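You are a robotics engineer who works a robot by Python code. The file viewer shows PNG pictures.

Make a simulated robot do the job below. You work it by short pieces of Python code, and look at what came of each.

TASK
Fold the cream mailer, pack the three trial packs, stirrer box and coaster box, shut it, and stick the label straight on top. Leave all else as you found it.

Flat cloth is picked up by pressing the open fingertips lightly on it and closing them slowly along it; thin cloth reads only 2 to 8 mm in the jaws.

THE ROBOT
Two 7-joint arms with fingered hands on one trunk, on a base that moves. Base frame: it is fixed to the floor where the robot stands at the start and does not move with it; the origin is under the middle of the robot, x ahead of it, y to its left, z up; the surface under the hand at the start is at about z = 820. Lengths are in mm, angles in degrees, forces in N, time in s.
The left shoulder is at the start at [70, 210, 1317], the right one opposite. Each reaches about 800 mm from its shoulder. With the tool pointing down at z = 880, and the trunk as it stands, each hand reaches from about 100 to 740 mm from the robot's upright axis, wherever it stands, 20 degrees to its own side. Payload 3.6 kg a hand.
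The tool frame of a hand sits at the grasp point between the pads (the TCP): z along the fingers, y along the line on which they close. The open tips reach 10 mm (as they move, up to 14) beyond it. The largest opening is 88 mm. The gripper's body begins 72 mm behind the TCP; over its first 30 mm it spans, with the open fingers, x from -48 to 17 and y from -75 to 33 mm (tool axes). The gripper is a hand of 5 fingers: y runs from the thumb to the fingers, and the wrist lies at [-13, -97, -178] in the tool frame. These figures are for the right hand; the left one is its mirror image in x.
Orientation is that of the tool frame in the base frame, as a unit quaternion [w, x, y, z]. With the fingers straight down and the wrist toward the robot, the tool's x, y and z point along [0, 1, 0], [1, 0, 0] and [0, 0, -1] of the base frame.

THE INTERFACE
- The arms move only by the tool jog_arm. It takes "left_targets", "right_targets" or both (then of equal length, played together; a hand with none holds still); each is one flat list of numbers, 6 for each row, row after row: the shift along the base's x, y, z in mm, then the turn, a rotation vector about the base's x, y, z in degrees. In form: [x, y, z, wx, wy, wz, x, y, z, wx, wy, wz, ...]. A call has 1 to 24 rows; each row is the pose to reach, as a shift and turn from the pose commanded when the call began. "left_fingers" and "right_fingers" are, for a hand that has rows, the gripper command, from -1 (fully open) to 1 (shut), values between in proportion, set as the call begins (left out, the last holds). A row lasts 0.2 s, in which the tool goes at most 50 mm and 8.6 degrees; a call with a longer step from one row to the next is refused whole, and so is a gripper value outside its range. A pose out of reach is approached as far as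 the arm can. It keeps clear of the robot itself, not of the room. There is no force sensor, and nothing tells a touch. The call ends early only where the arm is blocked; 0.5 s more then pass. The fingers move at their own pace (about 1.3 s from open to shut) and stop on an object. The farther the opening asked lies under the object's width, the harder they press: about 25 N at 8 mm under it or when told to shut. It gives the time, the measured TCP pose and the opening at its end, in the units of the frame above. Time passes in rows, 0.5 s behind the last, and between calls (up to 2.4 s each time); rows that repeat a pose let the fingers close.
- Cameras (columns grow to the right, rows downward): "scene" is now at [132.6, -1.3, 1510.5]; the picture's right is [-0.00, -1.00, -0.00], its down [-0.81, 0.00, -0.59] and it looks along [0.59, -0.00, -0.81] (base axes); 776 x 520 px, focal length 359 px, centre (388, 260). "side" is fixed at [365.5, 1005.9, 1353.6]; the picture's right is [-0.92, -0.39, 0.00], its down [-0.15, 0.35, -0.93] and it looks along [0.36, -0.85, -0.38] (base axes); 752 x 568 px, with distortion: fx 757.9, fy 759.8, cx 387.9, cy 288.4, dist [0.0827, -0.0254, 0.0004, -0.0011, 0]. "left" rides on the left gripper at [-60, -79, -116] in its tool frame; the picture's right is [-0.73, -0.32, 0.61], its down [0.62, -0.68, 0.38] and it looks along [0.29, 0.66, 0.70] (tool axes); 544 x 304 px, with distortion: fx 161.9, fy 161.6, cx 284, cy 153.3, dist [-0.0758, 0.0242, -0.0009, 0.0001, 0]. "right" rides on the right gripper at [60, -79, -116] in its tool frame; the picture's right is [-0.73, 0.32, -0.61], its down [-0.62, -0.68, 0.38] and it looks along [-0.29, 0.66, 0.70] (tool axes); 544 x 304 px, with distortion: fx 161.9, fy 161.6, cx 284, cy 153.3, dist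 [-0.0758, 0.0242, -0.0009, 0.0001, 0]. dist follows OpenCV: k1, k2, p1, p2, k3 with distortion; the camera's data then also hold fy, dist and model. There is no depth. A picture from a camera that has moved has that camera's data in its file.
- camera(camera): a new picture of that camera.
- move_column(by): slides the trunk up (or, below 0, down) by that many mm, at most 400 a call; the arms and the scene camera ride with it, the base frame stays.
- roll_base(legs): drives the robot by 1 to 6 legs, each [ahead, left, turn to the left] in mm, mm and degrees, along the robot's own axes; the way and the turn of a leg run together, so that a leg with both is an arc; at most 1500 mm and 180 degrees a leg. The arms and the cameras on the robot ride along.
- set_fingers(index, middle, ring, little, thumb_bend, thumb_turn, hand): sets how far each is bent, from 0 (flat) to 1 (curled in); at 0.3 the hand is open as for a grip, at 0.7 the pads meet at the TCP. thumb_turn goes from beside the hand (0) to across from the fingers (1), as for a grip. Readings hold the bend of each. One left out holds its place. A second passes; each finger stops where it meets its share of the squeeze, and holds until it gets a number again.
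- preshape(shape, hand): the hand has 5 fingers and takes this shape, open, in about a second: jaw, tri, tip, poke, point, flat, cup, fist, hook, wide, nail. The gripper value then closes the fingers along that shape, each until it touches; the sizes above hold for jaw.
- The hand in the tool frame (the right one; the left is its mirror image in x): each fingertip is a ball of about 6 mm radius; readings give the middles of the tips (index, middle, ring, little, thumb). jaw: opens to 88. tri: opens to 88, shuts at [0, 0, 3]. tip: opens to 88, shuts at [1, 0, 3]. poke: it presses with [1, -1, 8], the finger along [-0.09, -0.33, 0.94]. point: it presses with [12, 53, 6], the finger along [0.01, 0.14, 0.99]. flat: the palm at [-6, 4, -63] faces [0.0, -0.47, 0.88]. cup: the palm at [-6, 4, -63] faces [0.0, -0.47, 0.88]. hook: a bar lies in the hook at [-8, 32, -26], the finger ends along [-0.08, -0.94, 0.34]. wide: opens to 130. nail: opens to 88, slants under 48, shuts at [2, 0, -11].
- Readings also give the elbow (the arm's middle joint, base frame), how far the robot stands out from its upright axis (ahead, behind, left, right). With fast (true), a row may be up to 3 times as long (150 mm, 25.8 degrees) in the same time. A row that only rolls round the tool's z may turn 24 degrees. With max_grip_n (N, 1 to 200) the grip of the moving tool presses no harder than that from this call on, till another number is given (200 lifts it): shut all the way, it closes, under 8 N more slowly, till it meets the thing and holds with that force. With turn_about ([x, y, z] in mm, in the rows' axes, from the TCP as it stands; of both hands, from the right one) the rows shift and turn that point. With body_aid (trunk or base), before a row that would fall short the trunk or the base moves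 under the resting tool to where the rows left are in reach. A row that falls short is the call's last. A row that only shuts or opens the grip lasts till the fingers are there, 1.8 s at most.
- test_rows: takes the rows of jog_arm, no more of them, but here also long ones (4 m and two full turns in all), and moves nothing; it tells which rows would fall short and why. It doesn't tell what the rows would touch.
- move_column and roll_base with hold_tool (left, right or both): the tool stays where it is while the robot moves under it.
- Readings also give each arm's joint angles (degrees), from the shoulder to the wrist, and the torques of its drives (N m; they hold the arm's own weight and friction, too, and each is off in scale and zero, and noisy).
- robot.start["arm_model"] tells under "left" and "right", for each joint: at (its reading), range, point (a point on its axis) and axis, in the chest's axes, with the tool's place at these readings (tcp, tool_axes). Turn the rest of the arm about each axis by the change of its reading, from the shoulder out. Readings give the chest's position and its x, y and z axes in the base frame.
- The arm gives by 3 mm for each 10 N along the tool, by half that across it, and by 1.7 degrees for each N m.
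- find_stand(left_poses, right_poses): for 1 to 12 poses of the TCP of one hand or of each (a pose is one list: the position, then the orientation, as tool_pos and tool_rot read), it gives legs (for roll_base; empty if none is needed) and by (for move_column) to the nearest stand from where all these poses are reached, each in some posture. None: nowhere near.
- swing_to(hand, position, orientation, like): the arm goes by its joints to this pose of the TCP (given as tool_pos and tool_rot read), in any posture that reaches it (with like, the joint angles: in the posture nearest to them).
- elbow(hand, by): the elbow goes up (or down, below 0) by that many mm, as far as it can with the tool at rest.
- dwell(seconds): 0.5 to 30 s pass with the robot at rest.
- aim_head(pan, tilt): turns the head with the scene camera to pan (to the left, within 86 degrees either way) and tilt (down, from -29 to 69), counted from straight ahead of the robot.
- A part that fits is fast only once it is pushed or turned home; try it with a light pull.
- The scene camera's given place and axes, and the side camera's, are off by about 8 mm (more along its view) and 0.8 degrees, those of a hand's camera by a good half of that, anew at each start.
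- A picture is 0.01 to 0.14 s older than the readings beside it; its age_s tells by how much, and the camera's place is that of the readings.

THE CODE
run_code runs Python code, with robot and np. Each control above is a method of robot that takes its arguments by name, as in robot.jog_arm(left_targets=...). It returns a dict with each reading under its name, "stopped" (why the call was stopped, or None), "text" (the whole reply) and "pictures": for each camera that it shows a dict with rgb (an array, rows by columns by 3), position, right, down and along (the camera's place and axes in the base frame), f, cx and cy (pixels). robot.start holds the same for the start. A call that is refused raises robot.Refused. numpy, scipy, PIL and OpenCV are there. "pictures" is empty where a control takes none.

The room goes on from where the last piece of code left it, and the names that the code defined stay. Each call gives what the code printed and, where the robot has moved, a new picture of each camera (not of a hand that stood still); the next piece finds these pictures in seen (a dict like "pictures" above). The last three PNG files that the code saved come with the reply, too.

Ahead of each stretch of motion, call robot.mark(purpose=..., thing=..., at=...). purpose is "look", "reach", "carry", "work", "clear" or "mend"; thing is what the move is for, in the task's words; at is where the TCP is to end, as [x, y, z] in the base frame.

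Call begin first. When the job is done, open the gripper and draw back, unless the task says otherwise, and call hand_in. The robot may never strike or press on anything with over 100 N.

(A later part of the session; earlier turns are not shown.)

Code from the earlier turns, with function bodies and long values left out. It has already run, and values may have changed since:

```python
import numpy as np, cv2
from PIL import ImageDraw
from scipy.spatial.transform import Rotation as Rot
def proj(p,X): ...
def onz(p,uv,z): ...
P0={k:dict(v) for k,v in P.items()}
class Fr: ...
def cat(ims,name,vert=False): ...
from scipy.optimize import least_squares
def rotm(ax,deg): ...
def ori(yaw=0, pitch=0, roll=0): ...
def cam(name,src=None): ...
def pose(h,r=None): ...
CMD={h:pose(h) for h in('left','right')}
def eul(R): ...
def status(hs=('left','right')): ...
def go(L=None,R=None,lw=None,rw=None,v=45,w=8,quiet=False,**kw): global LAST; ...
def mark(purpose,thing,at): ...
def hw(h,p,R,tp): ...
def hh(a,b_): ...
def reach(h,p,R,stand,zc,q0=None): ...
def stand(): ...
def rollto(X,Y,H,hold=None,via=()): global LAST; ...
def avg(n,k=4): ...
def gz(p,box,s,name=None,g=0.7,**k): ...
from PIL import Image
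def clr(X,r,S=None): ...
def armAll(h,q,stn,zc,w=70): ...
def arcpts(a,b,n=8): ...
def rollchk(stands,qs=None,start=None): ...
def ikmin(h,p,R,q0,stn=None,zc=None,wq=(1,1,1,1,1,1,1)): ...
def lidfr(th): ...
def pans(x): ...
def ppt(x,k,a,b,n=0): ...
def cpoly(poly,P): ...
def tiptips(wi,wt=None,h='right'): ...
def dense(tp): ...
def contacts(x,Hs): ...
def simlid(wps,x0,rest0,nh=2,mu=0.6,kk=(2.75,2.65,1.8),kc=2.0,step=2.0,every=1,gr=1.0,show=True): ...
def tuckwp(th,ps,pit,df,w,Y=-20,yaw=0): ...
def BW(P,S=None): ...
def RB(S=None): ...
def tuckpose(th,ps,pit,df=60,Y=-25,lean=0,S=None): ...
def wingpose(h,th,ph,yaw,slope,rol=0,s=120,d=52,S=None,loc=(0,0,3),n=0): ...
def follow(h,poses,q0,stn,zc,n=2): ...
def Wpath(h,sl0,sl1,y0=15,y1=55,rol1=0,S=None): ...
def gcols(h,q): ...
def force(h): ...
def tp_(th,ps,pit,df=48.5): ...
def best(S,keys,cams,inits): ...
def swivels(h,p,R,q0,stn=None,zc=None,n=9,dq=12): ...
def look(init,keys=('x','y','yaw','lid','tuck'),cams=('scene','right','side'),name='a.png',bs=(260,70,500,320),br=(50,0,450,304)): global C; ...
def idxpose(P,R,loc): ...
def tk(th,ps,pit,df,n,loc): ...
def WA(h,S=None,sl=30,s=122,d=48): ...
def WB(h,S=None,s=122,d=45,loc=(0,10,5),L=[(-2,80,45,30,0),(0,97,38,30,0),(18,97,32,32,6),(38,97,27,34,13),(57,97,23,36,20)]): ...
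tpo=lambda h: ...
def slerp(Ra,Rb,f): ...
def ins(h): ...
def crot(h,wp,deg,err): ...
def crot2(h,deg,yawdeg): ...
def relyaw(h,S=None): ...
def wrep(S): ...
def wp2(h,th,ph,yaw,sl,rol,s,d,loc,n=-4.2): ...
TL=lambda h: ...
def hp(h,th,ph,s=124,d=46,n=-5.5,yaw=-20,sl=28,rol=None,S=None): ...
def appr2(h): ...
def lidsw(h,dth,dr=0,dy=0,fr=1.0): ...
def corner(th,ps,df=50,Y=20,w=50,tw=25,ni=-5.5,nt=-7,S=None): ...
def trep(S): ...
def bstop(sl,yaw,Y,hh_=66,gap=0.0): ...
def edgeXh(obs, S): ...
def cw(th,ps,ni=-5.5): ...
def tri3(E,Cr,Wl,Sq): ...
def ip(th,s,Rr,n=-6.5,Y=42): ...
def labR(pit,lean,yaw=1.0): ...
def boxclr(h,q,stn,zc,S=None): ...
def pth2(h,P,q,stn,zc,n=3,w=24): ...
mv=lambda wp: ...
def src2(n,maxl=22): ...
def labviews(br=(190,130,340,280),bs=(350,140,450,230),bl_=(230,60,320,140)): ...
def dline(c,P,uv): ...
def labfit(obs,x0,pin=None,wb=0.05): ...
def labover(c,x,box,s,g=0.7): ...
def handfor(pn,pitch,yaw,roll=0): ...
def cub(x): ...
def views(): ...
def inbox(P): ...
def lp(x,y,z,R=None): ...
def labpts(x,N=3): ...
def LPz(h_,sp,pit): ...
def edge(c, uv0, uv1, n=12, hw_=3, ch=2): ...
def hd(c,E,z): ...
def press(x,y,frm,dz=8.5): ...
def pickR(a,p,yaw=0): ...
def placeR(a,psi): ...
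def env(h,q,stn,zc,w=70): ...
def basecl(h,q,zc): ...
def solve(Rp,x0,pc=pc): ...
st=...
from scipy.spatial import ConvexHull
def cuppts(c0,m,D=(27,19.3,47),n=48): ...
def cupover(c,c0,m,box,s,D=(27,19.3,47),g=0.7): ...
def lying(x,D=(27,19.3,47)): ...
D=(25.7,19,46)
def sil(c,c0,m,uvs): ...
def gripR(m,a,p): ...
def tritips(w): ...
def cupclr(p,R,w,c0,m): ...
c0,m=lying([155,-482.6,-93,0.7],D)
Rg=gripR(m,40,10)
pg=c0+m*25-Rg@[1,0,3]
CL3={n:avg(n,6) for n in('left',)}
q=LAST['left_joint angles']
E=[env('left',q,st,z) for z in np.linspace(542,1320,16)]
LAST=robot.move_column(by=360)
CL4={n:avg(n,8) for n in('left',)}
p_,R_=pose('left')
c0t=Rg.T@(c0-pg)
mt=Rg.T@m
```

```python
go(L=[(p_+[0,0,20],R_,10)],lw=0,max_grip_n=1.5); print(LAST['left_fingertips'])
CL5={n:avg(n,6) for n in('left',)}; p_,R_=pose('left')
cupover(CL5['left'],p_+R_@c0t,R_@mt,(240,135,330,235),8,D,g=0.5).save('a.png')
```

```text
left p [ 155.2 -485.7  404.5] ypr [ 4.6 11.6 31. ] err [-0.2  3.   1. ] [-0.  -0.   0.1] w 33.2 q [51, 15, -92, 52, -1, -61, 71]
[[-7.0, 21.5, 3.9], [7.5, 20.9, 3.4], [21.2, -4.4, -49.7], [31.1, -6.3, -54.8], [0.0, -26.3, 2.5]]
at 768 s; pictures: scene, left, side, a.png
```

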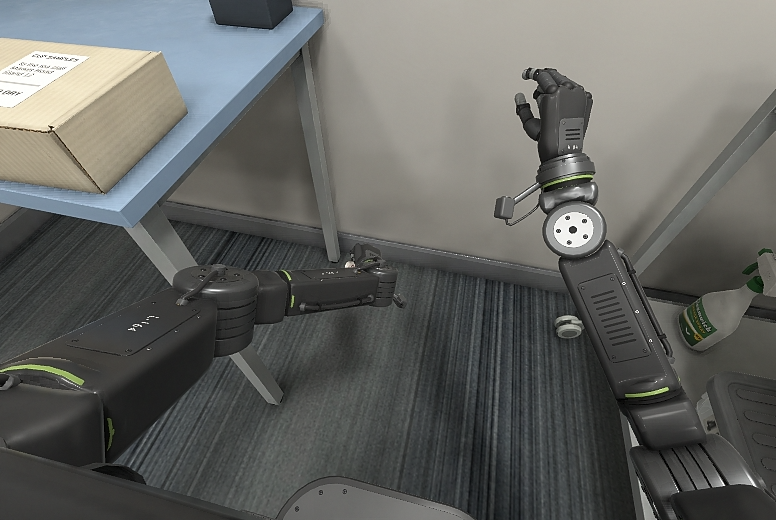

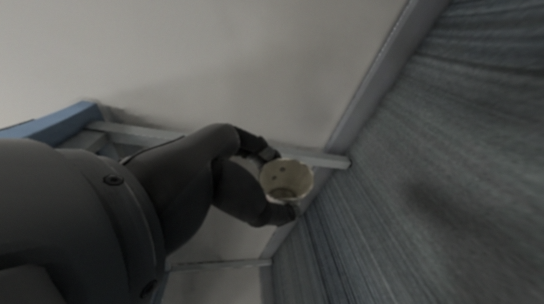

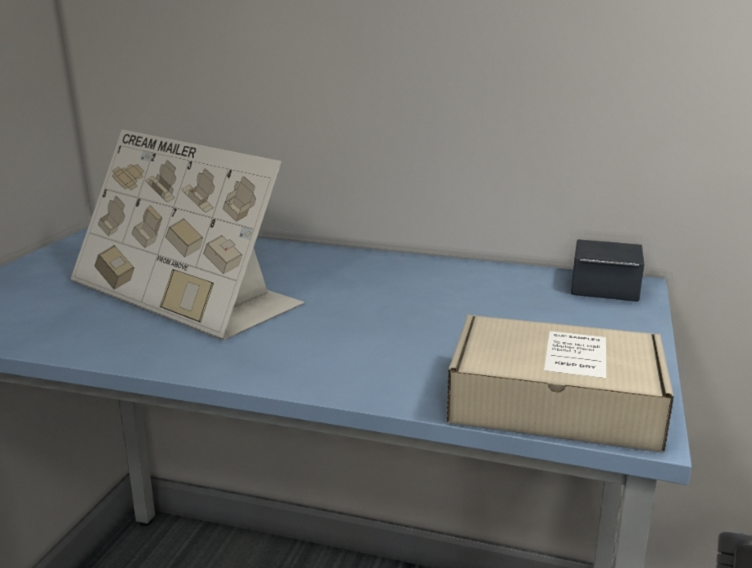

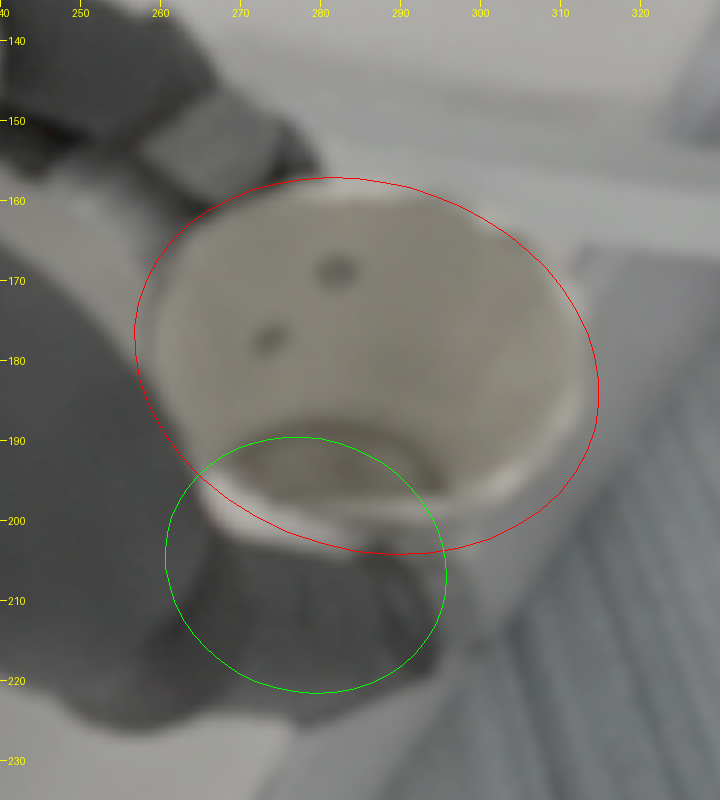

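```python
q=np.array(LAST['left_joint angles']); zc=LAST['chest position'][2]
E=[env('left',q,st,z) for z in np.linspace(zc,1250,16)]; print(zc,{k:min(e[k] for e in E) for k in E[0]})
def placeRc(psi):
    # hand orientation with the cup's axis up and tool y heading psi
    y=np.array([0,1.,0]); y=y-mt*(mt@y); y/=np.linalg.norm(y); Bt=np.c_[y,np.cross(mt,y),mt]; return rotm([0,0,1],psi)@Bt.T
Rq=placeRc(-42); pq=np.array([201,-240,820.])-Rq@c0t; print(pq.round(1),eul(Rq).round(),(pq+Rq@[13,-97,-178]).round())
for s4 in[(-410,-200,0),(-410,-150,0),(-410,-120,-5),(-400,-60,-10)]:
    for z in(1150,1200,1250):
        o=reach('left',pq,Rq,s4,z,q0=[46,18,-58,66,87,-37,12]); print(s4,z,round(o[0]),o[1],env('left',o[1],s4,z)['box'],env('left',o[1],s4,z)['top'],env('right',LAST['right_joint angles'],s4,z))
```

```text
898.4 {'base': 315, 'top': 31, 'leg': 64, 'box': 62, 'cart': 480, 'floor': 392}
[ 202.1 -238.8  847.7] [-42.   0. -50.] [227. -66. 952.]
(-410, -200, 0) 1150 -3 [67, -2, -54, 14, 111, -68, -32] 50 8 {'base': 597, 'top': 124, 'leg': 154, 'box': 82, 'cart': 538, 'floor': 848}
(-410, -200, 0) 1200 -15 [63, -2, -61, 12, 119, -63, -37] 56 5 {'base': 647, 'top': 160, 'leg': 191, 'box': 119, 'cart': 538, 'floor': 898}
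(-410, -200, 0) 1250 -29 [59, -2, -57, 12, 115, -58, -41] 70 17 {'base': 697, 'top': 196, 'leg': 230, 'box': 155, 'cart': 538, 'floor': 948}
(-410, -150, 0) 1150 -8 [67, -7, -55, 12, 112, -63, -30] 46 7 {'base': 597, 'top': 90, 'leg': 121, 'box': 48, 'cart': 588, 'floor': 848}
(-410, -150, 0) 1200 -20 [64, -6, -72, 11, 129, -57, -36] 56 5 {'base': 647, 'top': 126, 'leg': 161, 'box': 85, 'cart': 588, 'floor': 898}
(-410, -150, 0) 1250 -35 [59, -7, -59, 11, 116, -52, -39] 67 18 {'base': 697, 'top': 166, 'leg': 200, 'box': 122, 'cart': 588, 'floor': 948}
(-410, -120, -5) 1150 14 [65, -4, -51, 16, 107, -63, -27] 43 0 {'base': 597, 'top': 88, 'leg': 120, 'box': 49, 'cart': 597, 'floor': 848}
(-410, -120, -5) 1200 -13 [62, -5, -54, 12, 113, -58, -34] 56 8 {'base': 647, 'top': 127, 'leg': 162, 'box': 83, 'cart': 597, 'floor': 898}
(-410, -120, -5) 1250 -28 [58, -5, -52, 11, 111, -52, -38] 66 13 {'base': 697, 'top': 167, 'leg': 203, 'box': 120, 'cart': 597, 'floor': 948}
(-400, -60, -10) 1150 25 [62, 2, -55, 30, 106, -55, -16] 43 6 {'base': 597, 'top': 72, 'leg': 106, 'box': 25, 'cart': 640, 'floor': 848}
(-400, -60, -10) 1200 -7 [62, -6, -51, 12, 109, -54, -31] 63 9 {'base': 647, 'top': 114, 'leg': 150, 'box': 60, 'cart': 640, 'floor': 898}
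(-400, -60, -10) 1250 -22 [58, -6, -53, 11, 113, -48, -36] 72 16 {'base': 697, 'top': 156, 'leg': 192, 'box': 102, 'cart': 640, 'floor': 948}
at 768 s; pictures: none, as the robot has not moved
```

```python
def legcl(s_):
    F=Fr(*s_); return min(np.hypot(max(abs(q_[0])-270,0),max(abs(q_[1])-228,0)) for q_ in[F.l([x,y,0]) for x in(-98,-50) for y in(-308,-258)])
Rq=placeRc(-40); pq=np.array([201,-240,820.])-Rq@c0t
qr=LAST['right_joint angles']
for s4 in[(-375,-60,-15),(-365,-30,-18),(-360,0,-20)]:
    for z in(1180,1220):
        o=reach('left',pq,Rq,s4,z,q0=[46,18,-58,66,87,-37,12]); print(s4,z,round(legcl(s4)),round(o[0]),o[1],env('left',o[1],s4,z)['box'],clr(*armAll('left',o[1],s4,z))['card'],env('right',qr,s4,z)['box'])
S4=(-368,-35,-18); ZT=1220
for via in([],[(-450,-220,-8)]):
    cur=st; w_=1e9
    for t in via+[S4]:
        w_=min(w_,min(legcl(s) for s in arcpts(cur,t))); cur=t
    print(via,w_)
# lift with the elbow drawn in, trunk up, then turn the cup upright
p_,R_=pose('left'); q1,e=ikmin('left',p_+[14,-8,0],R_,q,st,zc); print(q1.round(),min(env('left',q1,st,z)['top'] for z in np.linspace(zc,ZT,12)))
pu=p_+[14,-8,ZT-zc]; Rt_=placeRc(-22); pt=Fr(*st).w([590,170,1030])
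qq=q1; pp_,RR_=pu,R_
for P1 in((pu+[5,0,160],slerp(R_,Rt_,0.3)),(pt,Rt_)):
    for f in(0.33,0.67,1):
        a=pp_+(P1[0]-pp_)*f; b=slerp(RR_,P1[1],f); qq,e=ikmin('left',a,b,qq,st,ZT); E=env('left',qq,st,ZT); print(a.round(),qq.round(),round(e),E['top'],E['box'],hh(armAll('left',qq,st,ZT),armAll('right',qr,st,ZT)) if 0 else '')
    pp_,RR_=P1
```

```text
(-375, -60, -15) 1180 49 34 [51, 15, -54, 54, 99, -47, -3] 46 183 62
(-375, -60, -15) 1220 49 34 [49, 11, -50, 44, 100, -47, -13] 56 206 89
(-365, -30, -18) 1180 54 37 [49, 17, -54, 58, 95, -44, 2] 51 156 50
(-365, -30, -18) 1220 54 35 [47, 12, -50, 48, 97, -44, -8] 56 183 79
(-360, 0, -20) 1180 64 39 [49, 16, -54, 57, 93, -42, 5] 56 142 37
(-360, 0, -20) 1220 64 34 [47, 11, -50, 48, 95, -42, -6] 59 169 70
[] 51.017189843441315
[(-450, -220, -8)] 55.696049145304755
[ 52.  10. -92.  42.   0. -56.  70.] 57
[ 171. -494.  779.] [ 56.  21. -88.  63.  10. -59.  64.] 0 137 114 
[ 173. -494.  833.] [ 61.  29. -84.  75.  21. -58.  58.] 0 140 125 
[ 174. -494.  886.] [ 65.  35. -81.  81.  34. -57.  51.] 0 158 146 
[ 157. -495.  934.] [ 64.  43. -72.  84.  61. -50.  35.] 0 179 161 
[ 139. -497.  983.] [ 60.  46. -60.  81.  90. -52.  16.] 0 208 162 
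[ 121. -498. 1030.] [ 56.  45. -48.  75. 111. -61.   5.] 0 232 153
at 768 s; pictures: none, as the robot has not moved
```

```python
mark('mend','paper cup',Fr(*st).w([605,110,1010]))
go(L=[(p_+[14,-8,0],R_,16)],lw=0,max_grip_n=1.5)
q=LAST['left_joint angles']; w_=min(env('left',q,st,z)['top'] for z in np.linspace(zc,ZT,12)); print(w_)
if w_>30:
    LAST=robot.move_column(by=round(ZT-LAST['chest position'][2])); print(LAST['stopped'])
    for h in('left','right'): CMD[h]=pose(h)
    pu,R_=CMD['left']; pt=Fr(*st).w([605,110,1010])
    print(hh(hw('left',pt,Rt_,tritips(40)),hw('right',*pose('right'),LAST['right_fingertips'])))
    go(L=[(pu+[5,0,150],slerp(R_,Rt_,0.3),40),(pt,Rt_,35)],lw=0,max_grip_n=1.5,w=7)
    rollchk([S4])
```

```text
left p [ 169.  -492.1  405.7] ypr [ 4.6 11.7 31.2] err [-0.3  1.6  1.2] [ 0.2 -0.   0. ] w 32.7 q [52, 11, -91, 46, 0, -58, 70]
48
None
thumb/cam 199
left p [ 137.3 -556.8 1013.4] ypr [-21.9  -0.1 -50.1] err [0.5 1.4 3.4] [-0.1  0.1  0.1] w 32.7 q [59, 40, -56, 74, 109, -53, 8]
{}
at 777 s; pictures: scene, right, left, side
```

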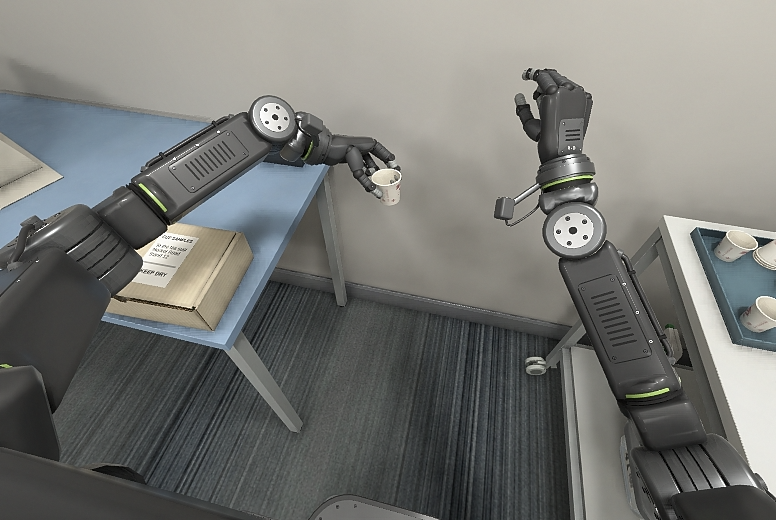

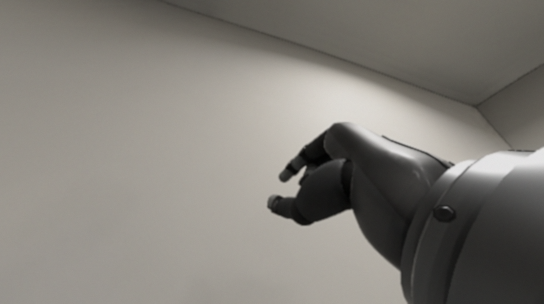

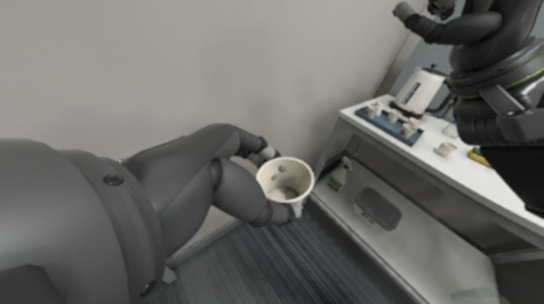

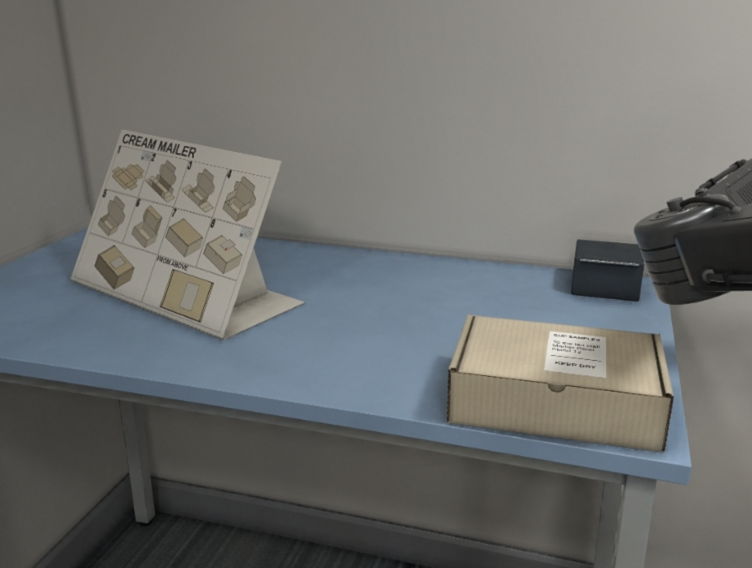

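```python
CU={n:avg(n,8) for n in('scene','left')}; p_,R_=pose('left')
cat([cupover(CU['scene'],p_+R_@c0t,R_@mt,(355,155,415,215),12,D,g=1.0),cupover(CU['left'],p_+R_@c0t,R_@mt,(240,140,330,230),8,D,g=0.8)],'a.png')
def unwrap(c,c0,m=(0,0,1),s=4):
    az=np.radians(np.arange(0,360,1/s*1.0)); hs=np.linspace(D[2]-2,0,int(s*110/2.2))
    Rm=Rot.align_vectors([m],[[0,0,1]])[0].as_matrix(); r=D[1]+(D[0]-2-D[1])*hs/D[2]
    N=np.stack([np.cos(az),np.sin(az),0*az],1)@Rm.T; P=np.array(c0)+r[:,None,None]*N[None]+hs[:,None,None]*np.array(m)
    uv=proj(c,P.reshape(-1,3)).reshape(len(hs),len(az),2).astype(np.float32); im=cv2.remap(c['rgb'],uv[...,0],uv[...,1],cv2.INTER_CUBIC)
    v=c['position']-np.array(c0); im[:,(N@v/np.linalg.norm(v))<0.12]=0
    I=Image.fromarray(im); d=ImageDraw.Draw(I)
    for a in range(0,360,30): d.text((a*s,2),str(a),fill=(0,0,255)); d.line([a*s,0,a*s,12],fill=(0,0,255))
    return I
cat([unwrap(cam('side',P0),(200.5,-239.5,819.5)),unwrap(cam('scene',P0),(200,-240,820)),unwrap(CU['scene'],p_+R_@c0t,R_@mt)],'b.png',True)
```

```text
at 777 s; pictures: a.png, b.png
```

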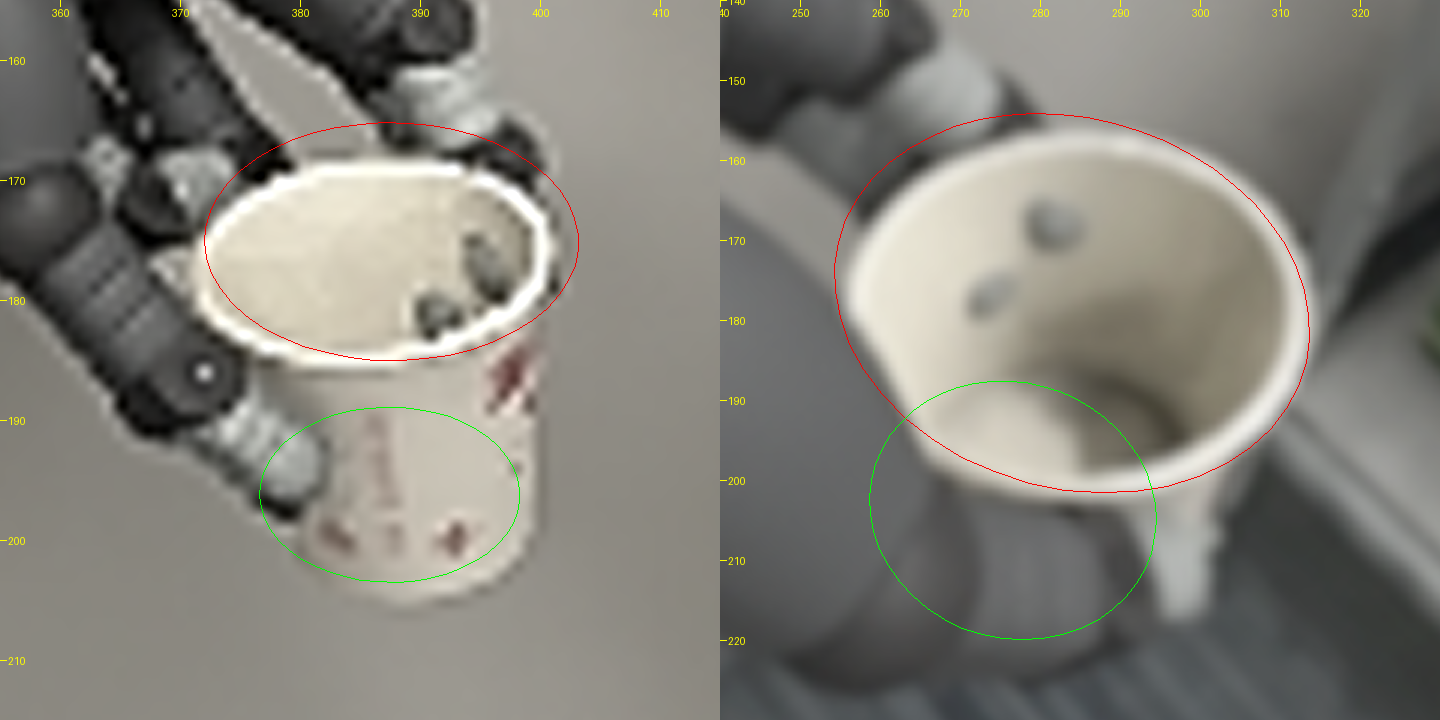

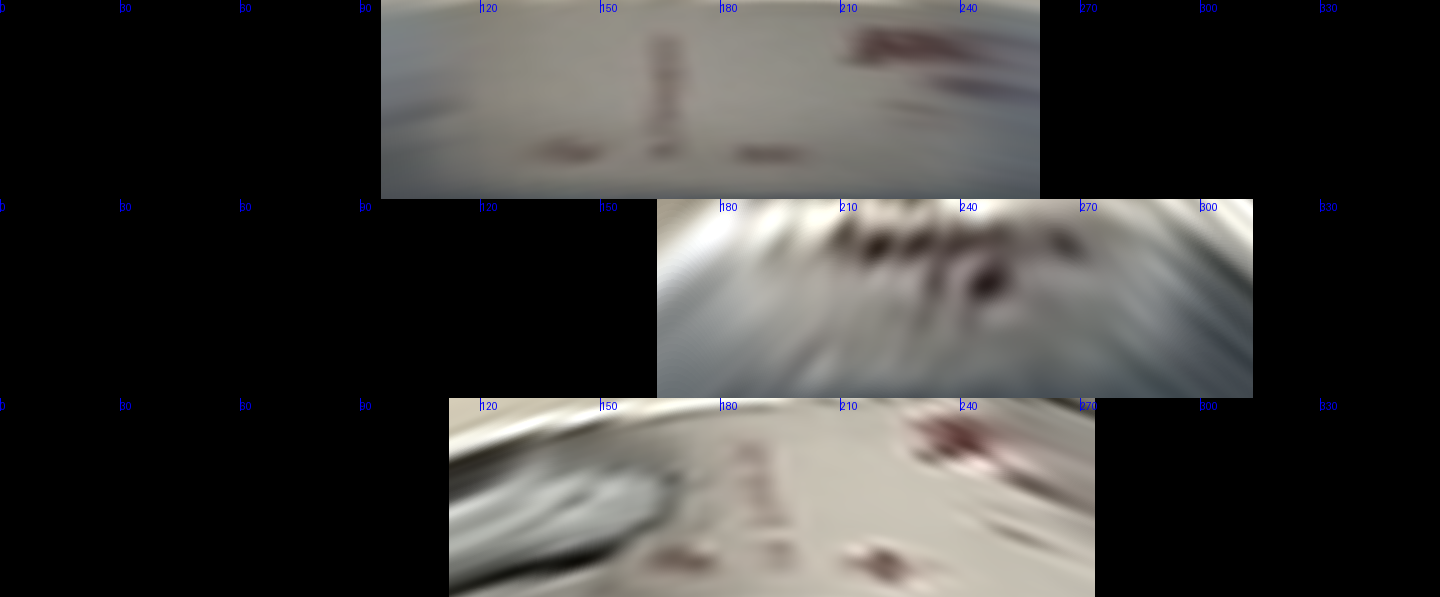

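```python
uvS=[(371,177),(376,170.5),(386,168),(396,169.5),(401,175.5),(399.6,198),(396,203),(389,205.3),(382,202.8)]
uvL=[(255.5,177),(265,162),(285,155.5),(304,163),(314.7,180),(310,192),(300,216.5)]
yv=R_[:,1]
def cupm(x):
    c0_=p_+R_@c0t+x[:3]; m_=np.array([x[3],x[4],100.]); m_/=np.linalg.norm(m_); rings=cuppts(c0_,m_,D,96); out=[]
    for i,r_ in enumerate(rings):
        ce=r_.mean(0); out.append(r_-np.outer((r_-ce)@yv,yv)*(x[5]/100 if i<3 else 0))
    return c0_,m_,np.vstack(out)
def sil2(c,P,uvs):
    H=ConvexHull(proj(c,P)); return (np.array(uvs)@H.equations[:,:2].T+H.equations[:,2]).max(1)
s=least_squares(lambda x:np.r_[sil2(CU['scene'],cupm(x)[2],uvS),0.7*sil2(CU['left'],cupm(x)[2],uvL)],np.array([1,-2,1,-5,8,10.]),diff_step=1e-2); print(s.x.round(1),s.fun.round(1))
c0w,mw,_=cupm(s.x); c0t=R_.T@(c0w-p_); mt=R_.T@mw; print(c0t.round(1),mt.round(3))
cat([cupover(CU['scene'],c0w,mw,(355,155,415,215),12,D,g=1.0),cupover(CU['left'],c0w,mw,(240,140,330,230),8,D,g=0.8)],'a.png')
Rq=placeRc(-43); pq=np.array([200.5,-240,820.])-Rq@c0t; print(pq.round(1),eul(Rq).round(),reach('left',pq,Rq,S4,ZT,q0=[46,18,-58,66,87,-37,12]))
print(cupclr(pq,Rq,70,np.array([200.5,-240,820.]),np.array([0,0,1.])))
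mark('mend','paper cup',Fr(*S4).w([605,110,1010]))
rollto(*S4); st=stand(); status()
```

```text
[-7.7 -4.5  1.5 13.5 15.   5.7] [ 0.  -0.1 -0.2 -0.6 -0.5 -0.4  0.1  0.4 -1.2 -1.   0.5  1.  -0.8  0.1 -0.5  0.4]
[14.5 -5.4 23.5] [-0.63  0.07 -0.77]
[ 205.6 -239.7  847.7] [-46.   5. -39.] (np.float64(37.83587197572572), [49, 15, -56, 54, 90, -40, -6])
(np.float64(7.2), [-1.0, -40.0, -19.0], np.float64(836.3))
stand [-370.6  -43.5  -17.8] None
left p [ 239.9 -119.5 1011.8] ypr [-39.9  -0.  -50.2] err [0. 0. 0.] [0. 0. 0.] w 32.7 q [59, 40, -56, 74, 109, -53, 8]
right p [ 220.4 -298.1 1180.3] ypr [ 9.1 88.   4.7] err [0. 0. 0.] [0. 0. 0.] w 16.2 q [31, 18, -29, 100, 80, 13, -47]
at 781 s; pictures: scene, right, left, side, a.png
```

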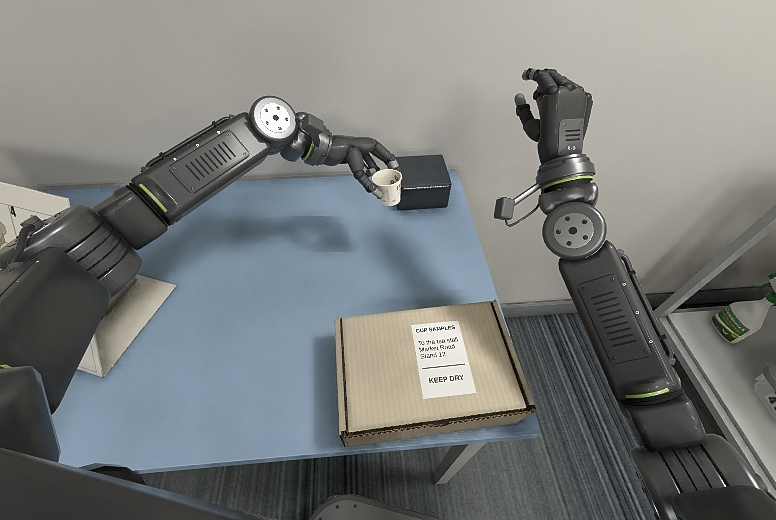

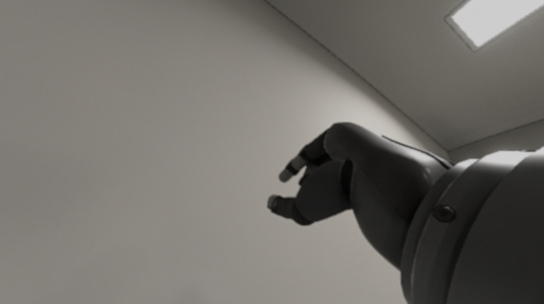

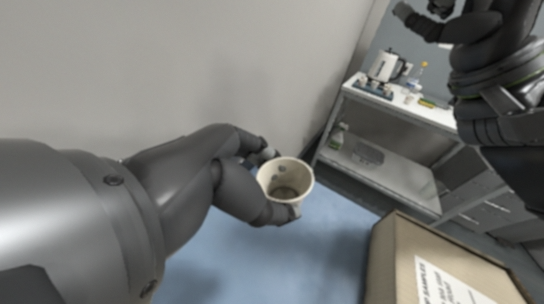

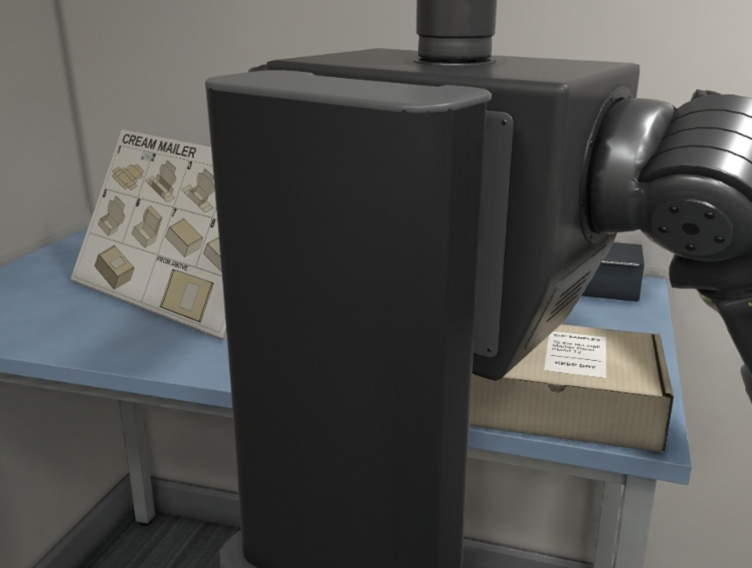

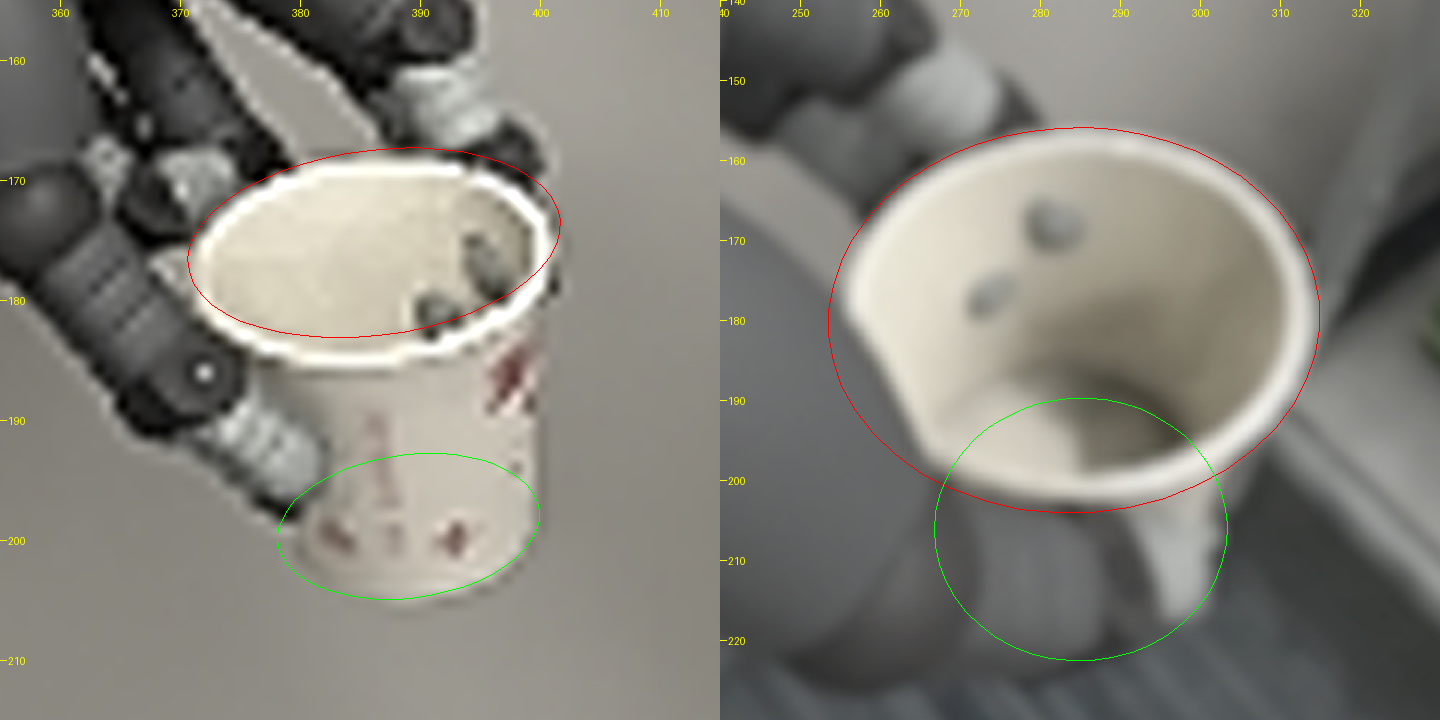

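```python
s_=avg('scene')
cat([gz(s_,(520,415,560,455),12,g=1,tick=5),gz(s_,(435,150,475,190),12,g=1,tick=5),gz(s_,(485,290,525,330),12,g=1,tick=5)],'a.png')
print(onz(s_,[(539.5,433.5),(457,169)],820).round(),onz(s_,[(496.5,300.5),(334.5,318)],902.5).round(),BW([86,-133,81]).round(),BW([86,133,81]).round())
mw2=np.array([8,14,100.]); mw2/=np.linalg.norm(mw2); c0t=R_.T@(c0w+[1.2,0,0]-p_); mt=R_.T@mw2
```

```text
[[-126. -322.  820.]
 [ 516. -328.  820.]] [[  63. -287.  902.]
 [  52.  -20.  902.]] [  64. -284.  902.] [ 53. -19. 902.]
at 781 s; pictures: a.png
```

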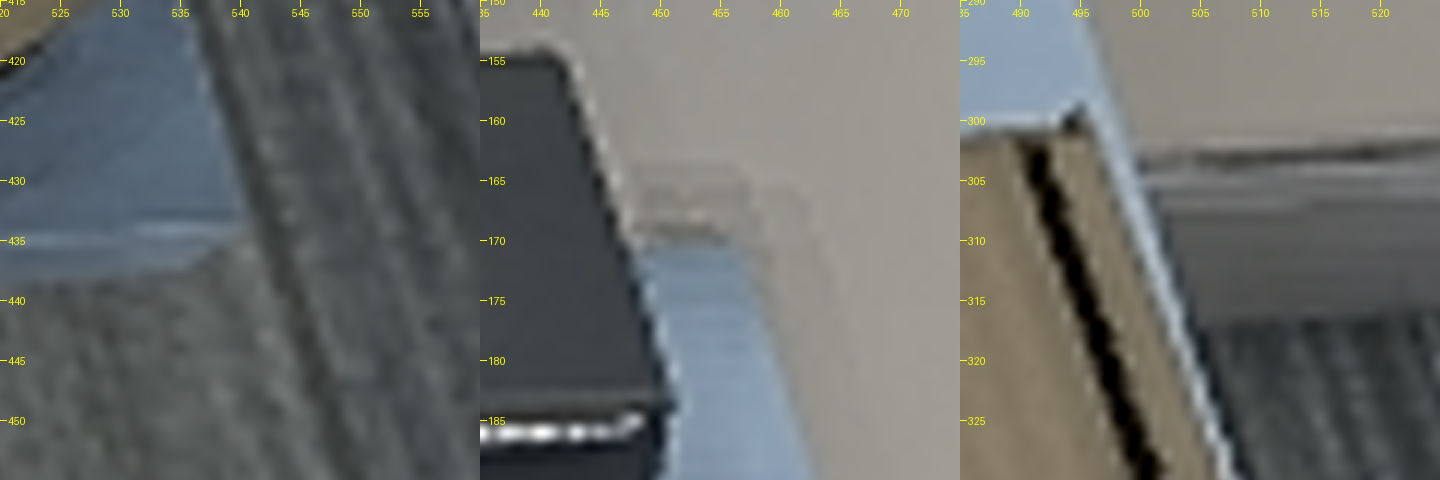

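```python
Rq=placeRc(-43); cT=np.array([200.5,-242,820.]); pq=cT-Rq@c0t; print(pq.round(1),eul(Rq).round())
qq=np.array(LAST['left_joint angles']); a0,b0=pose('left')
for P1 in((pq+[0,6,60],Rq),(pq,Rq)):
    for f in(0.5,1):
        a=a0+(P1[0]-a0)*f; qq,e=ikmin('left',a,slerp(b0,P1[1],f),qq,st,1220); E=env('left',qq,st,1220); print(a.round(),qq.round(),round(e),E['top'],E['box'])
    a0,b0=P1
mark('mend','paper cup',pq)
go(L=[(pq+[0,6,55],Rq,35),(pq+[0,0,14],Rq,18),(pq+[0,0,0.3],Rq,5)],lw=0,max_grip_n=1.5)
CV={n:avg(n,6) for n in('scene','left')}; p_,R_=pose('left'); print(p_+R_@c0t,force('left')[0])
u=proj(CV['scene'],cT[None]+[0,0,25])[0].astype(int)
cat([cupover(CV['scene'],cT,(0,0,1),(u[0]-35,u[1]-35,u[0]+25,u[1]+25),12,D,g=1.0),cupover(CV['left'],cT,(0,0,1),(240,140,330,230),8,D,g=0.8)],'a.png')
```

```text
[ 206.  -241.6  847.2] [-44.   2. -41.]
[ 223. -178.  960.] [ 58.  32. -61.  70. 102. -47.   7.] 0 117 130
[ 206. -236.  907.] [ 57.  22. -66.  63.  96. -42.   6.] 0 67 103
[ 206. -239.  877.] [ 55.  19. -65.  58.  97. -41.   0.] 0 37 92
[ 206. -242.  847.] [ 53.  16. -63.  51. 100. -40.  -7.] 0 7 70
left p [ 206.4 -241.8  847.3] ypr [-44.2   1.7 -41.3] err [ 0.4 -0.2 -0.2] [-0.2  0.1 -0.1] w 32.4 q [52, 16, -63, 52, 98, -40, -6]
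[ 200.83 -242.27  820.07] [ 0.6  0.8 -1.1]
at 784 s; pictures: scene, left, side, a.png
```

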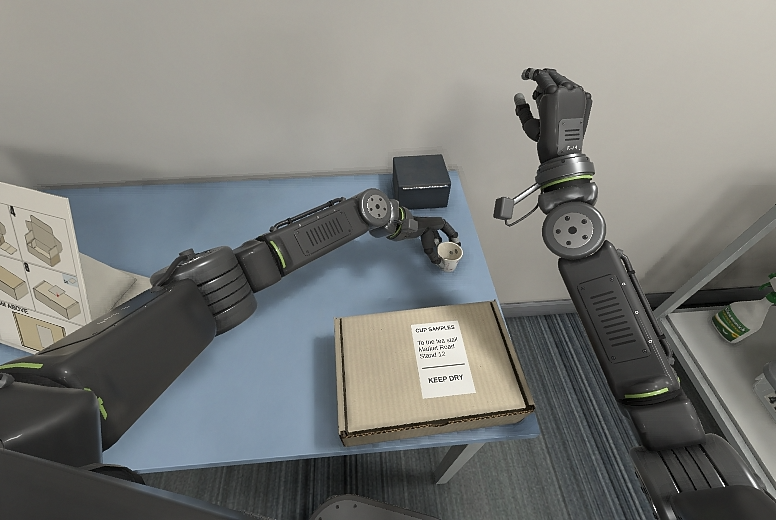

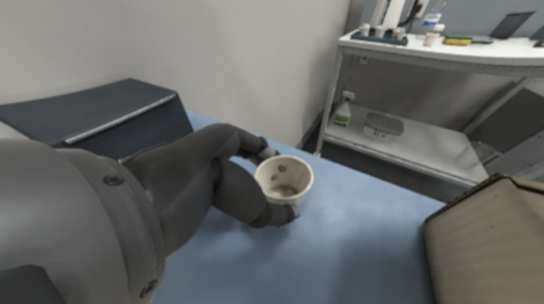

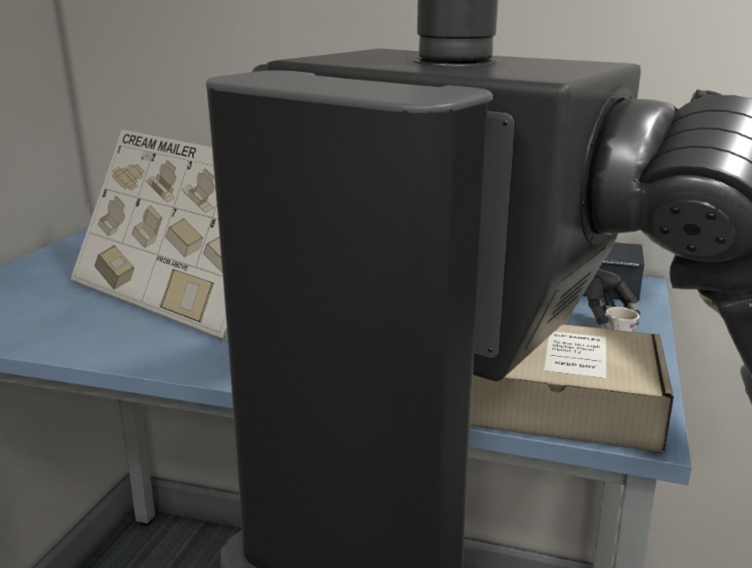

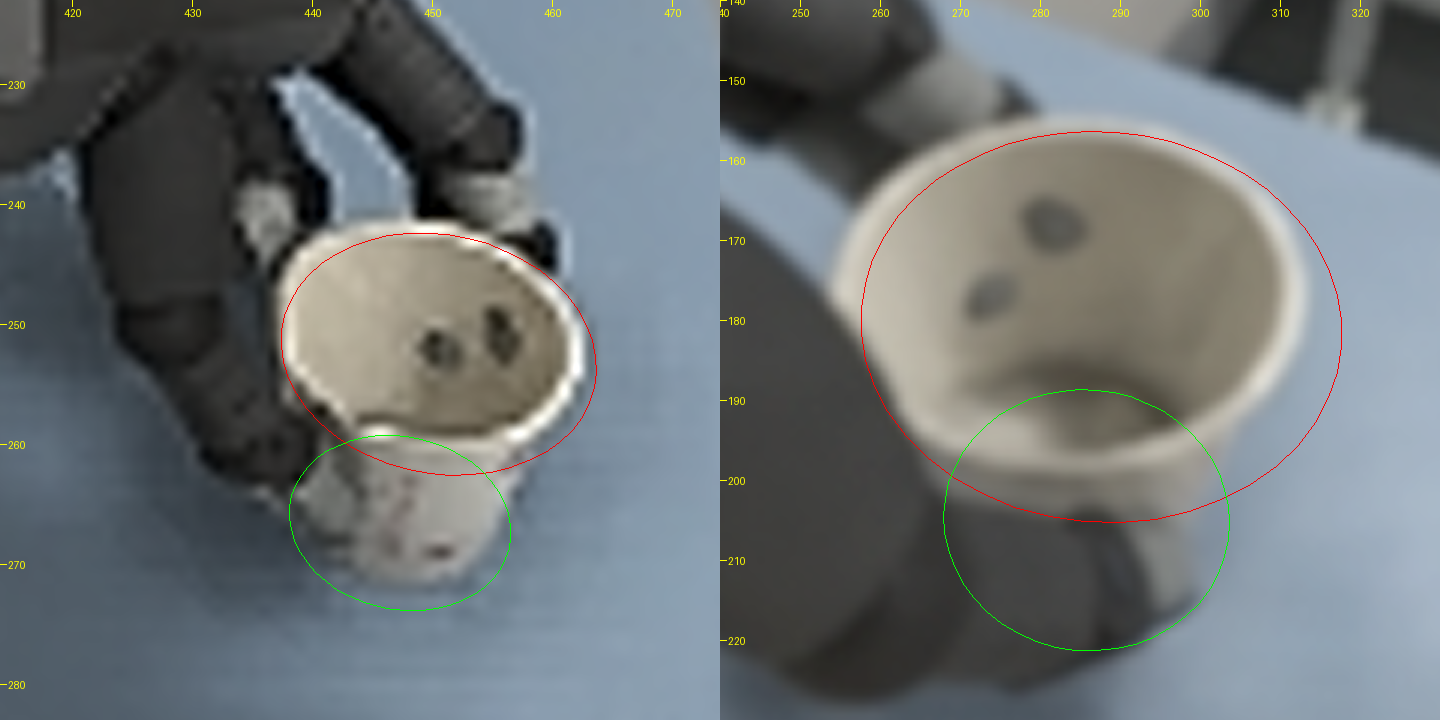

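```python
pq_=CMD['left'][0]
mark('clear','paper cup',pq_)
go(L=[(pq_,Rq)],lw=56,max_grip_n=6); print(LAST['left_fingertips'])
def cupviews():
    CV={n:avg(n,6) for n in('scene','left')}
    cat([cupover(CV['scene'],cT,(0,0,1),(u[0]-35,u[1]-35,u[0]+25,u[1]+25),12,D,g=1.0),cupover(CV['left'],cT,(0,0,1),(230,130,340,250),6,D,g=0.8)],'a.png'); return CV
CV=cupviews()
```

```text
left p [ 206.8 -240.   846.8] ypr [-44.2   1.8 -41.2] err [ 0.8  1.6 -0.7] [-0.2  0.  -0. ] w 57.0 q [52, 16, -63, 52, 98, -40, -6]
[[-8.1, 33.3, 4.0], [7.1, 33.6, 3.5], [21.9, -6.1, -48.0], [31.5, -6.2, -53.3], [0.7, -35.8, 3.3]]
at 785 s; pictures: scene, left, side, a.png
```

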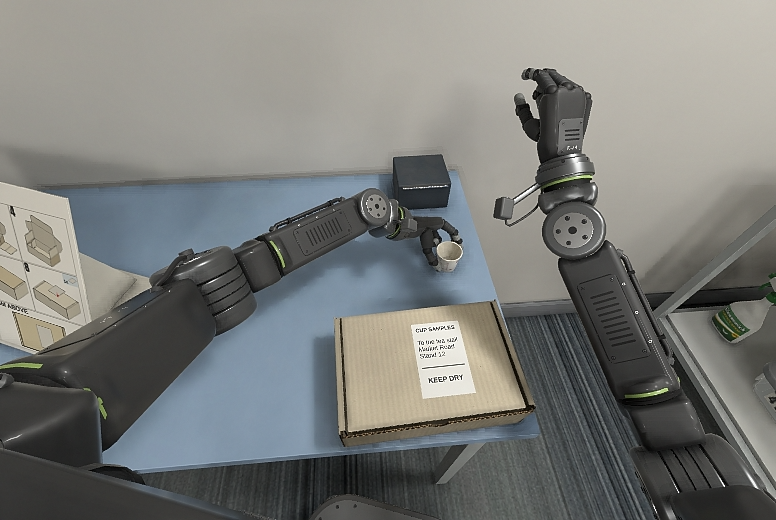

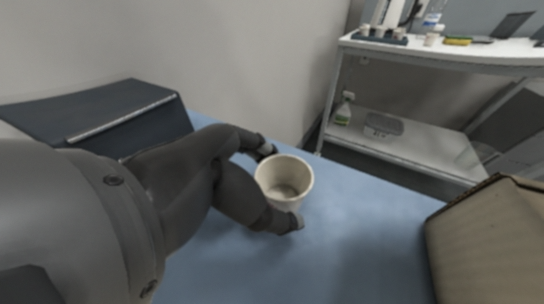

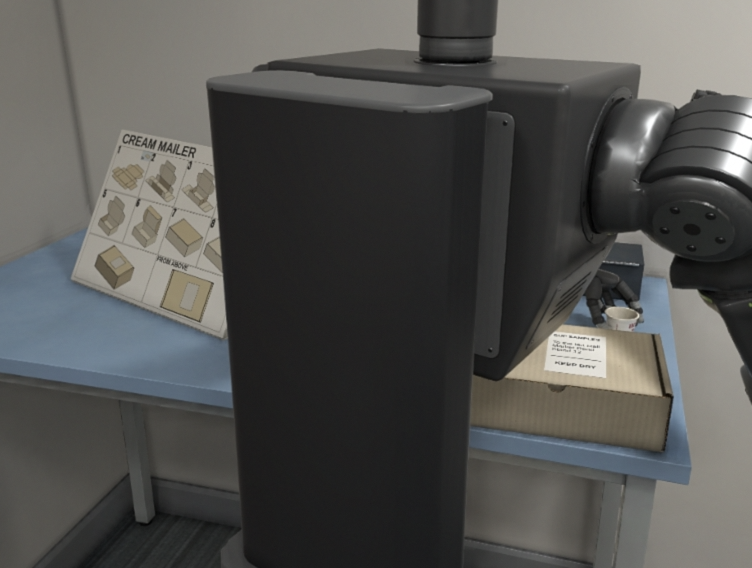

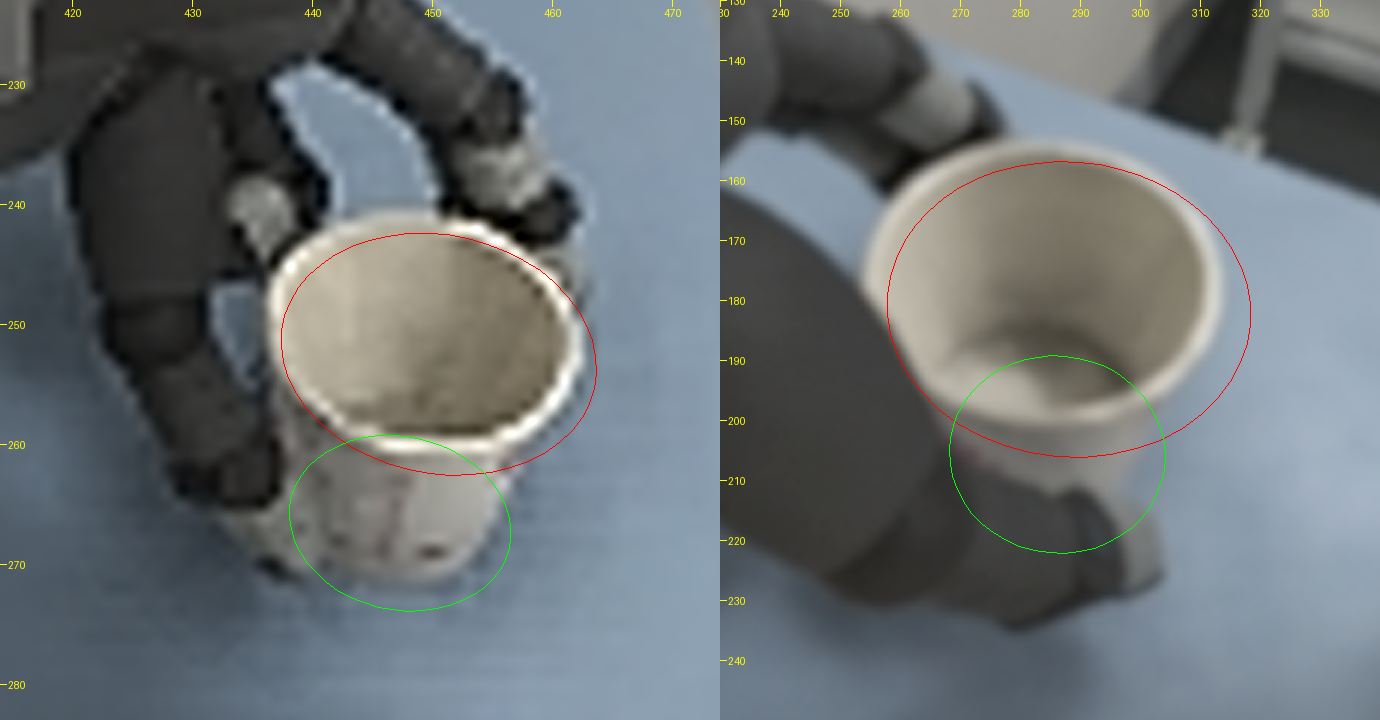

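```python
pe=np.array([110,-40,1040.])
mark('clear','paper cup',pe)
go(L=[(pq_-Rq[:,2]*2,Rq,1),(pq_-Rq[:,2]*50,Rq,14),(pq_-Rq[:,2]*110+[0,0,15],Rq,30),(pe,ori(-40,10,-20),40)],lw=84,max_grip_n=200)
CF={n:avg(n,8) for n in('scene','left','side')}
cat([cupover(CF['scene'],cT,(0,0,1),(u[0]-25,u[1]-25,u[0]+25,u[1]+25),12,D,g=1.0),gz(CF['side'],(595,298,650,353),600/55),gz(cam('side',P0),(595,298,650,353),600/55)],'a.png')
gz(CF['scene'],(310,140,560,460),4,'b.png',tick=20,g=0.9)
```

```text
left p [ 109.7  -38.5 1038. ] ypr [-40.    9.8 -20. ] err [-0.3  1.5 -2. ] [ 0.1  0.2 -0.1] w 80.3 q [58, 70, -62, 132, 62, -48, 51]
at 789 s; pictures: scene, left, side, a.png, b.png
```

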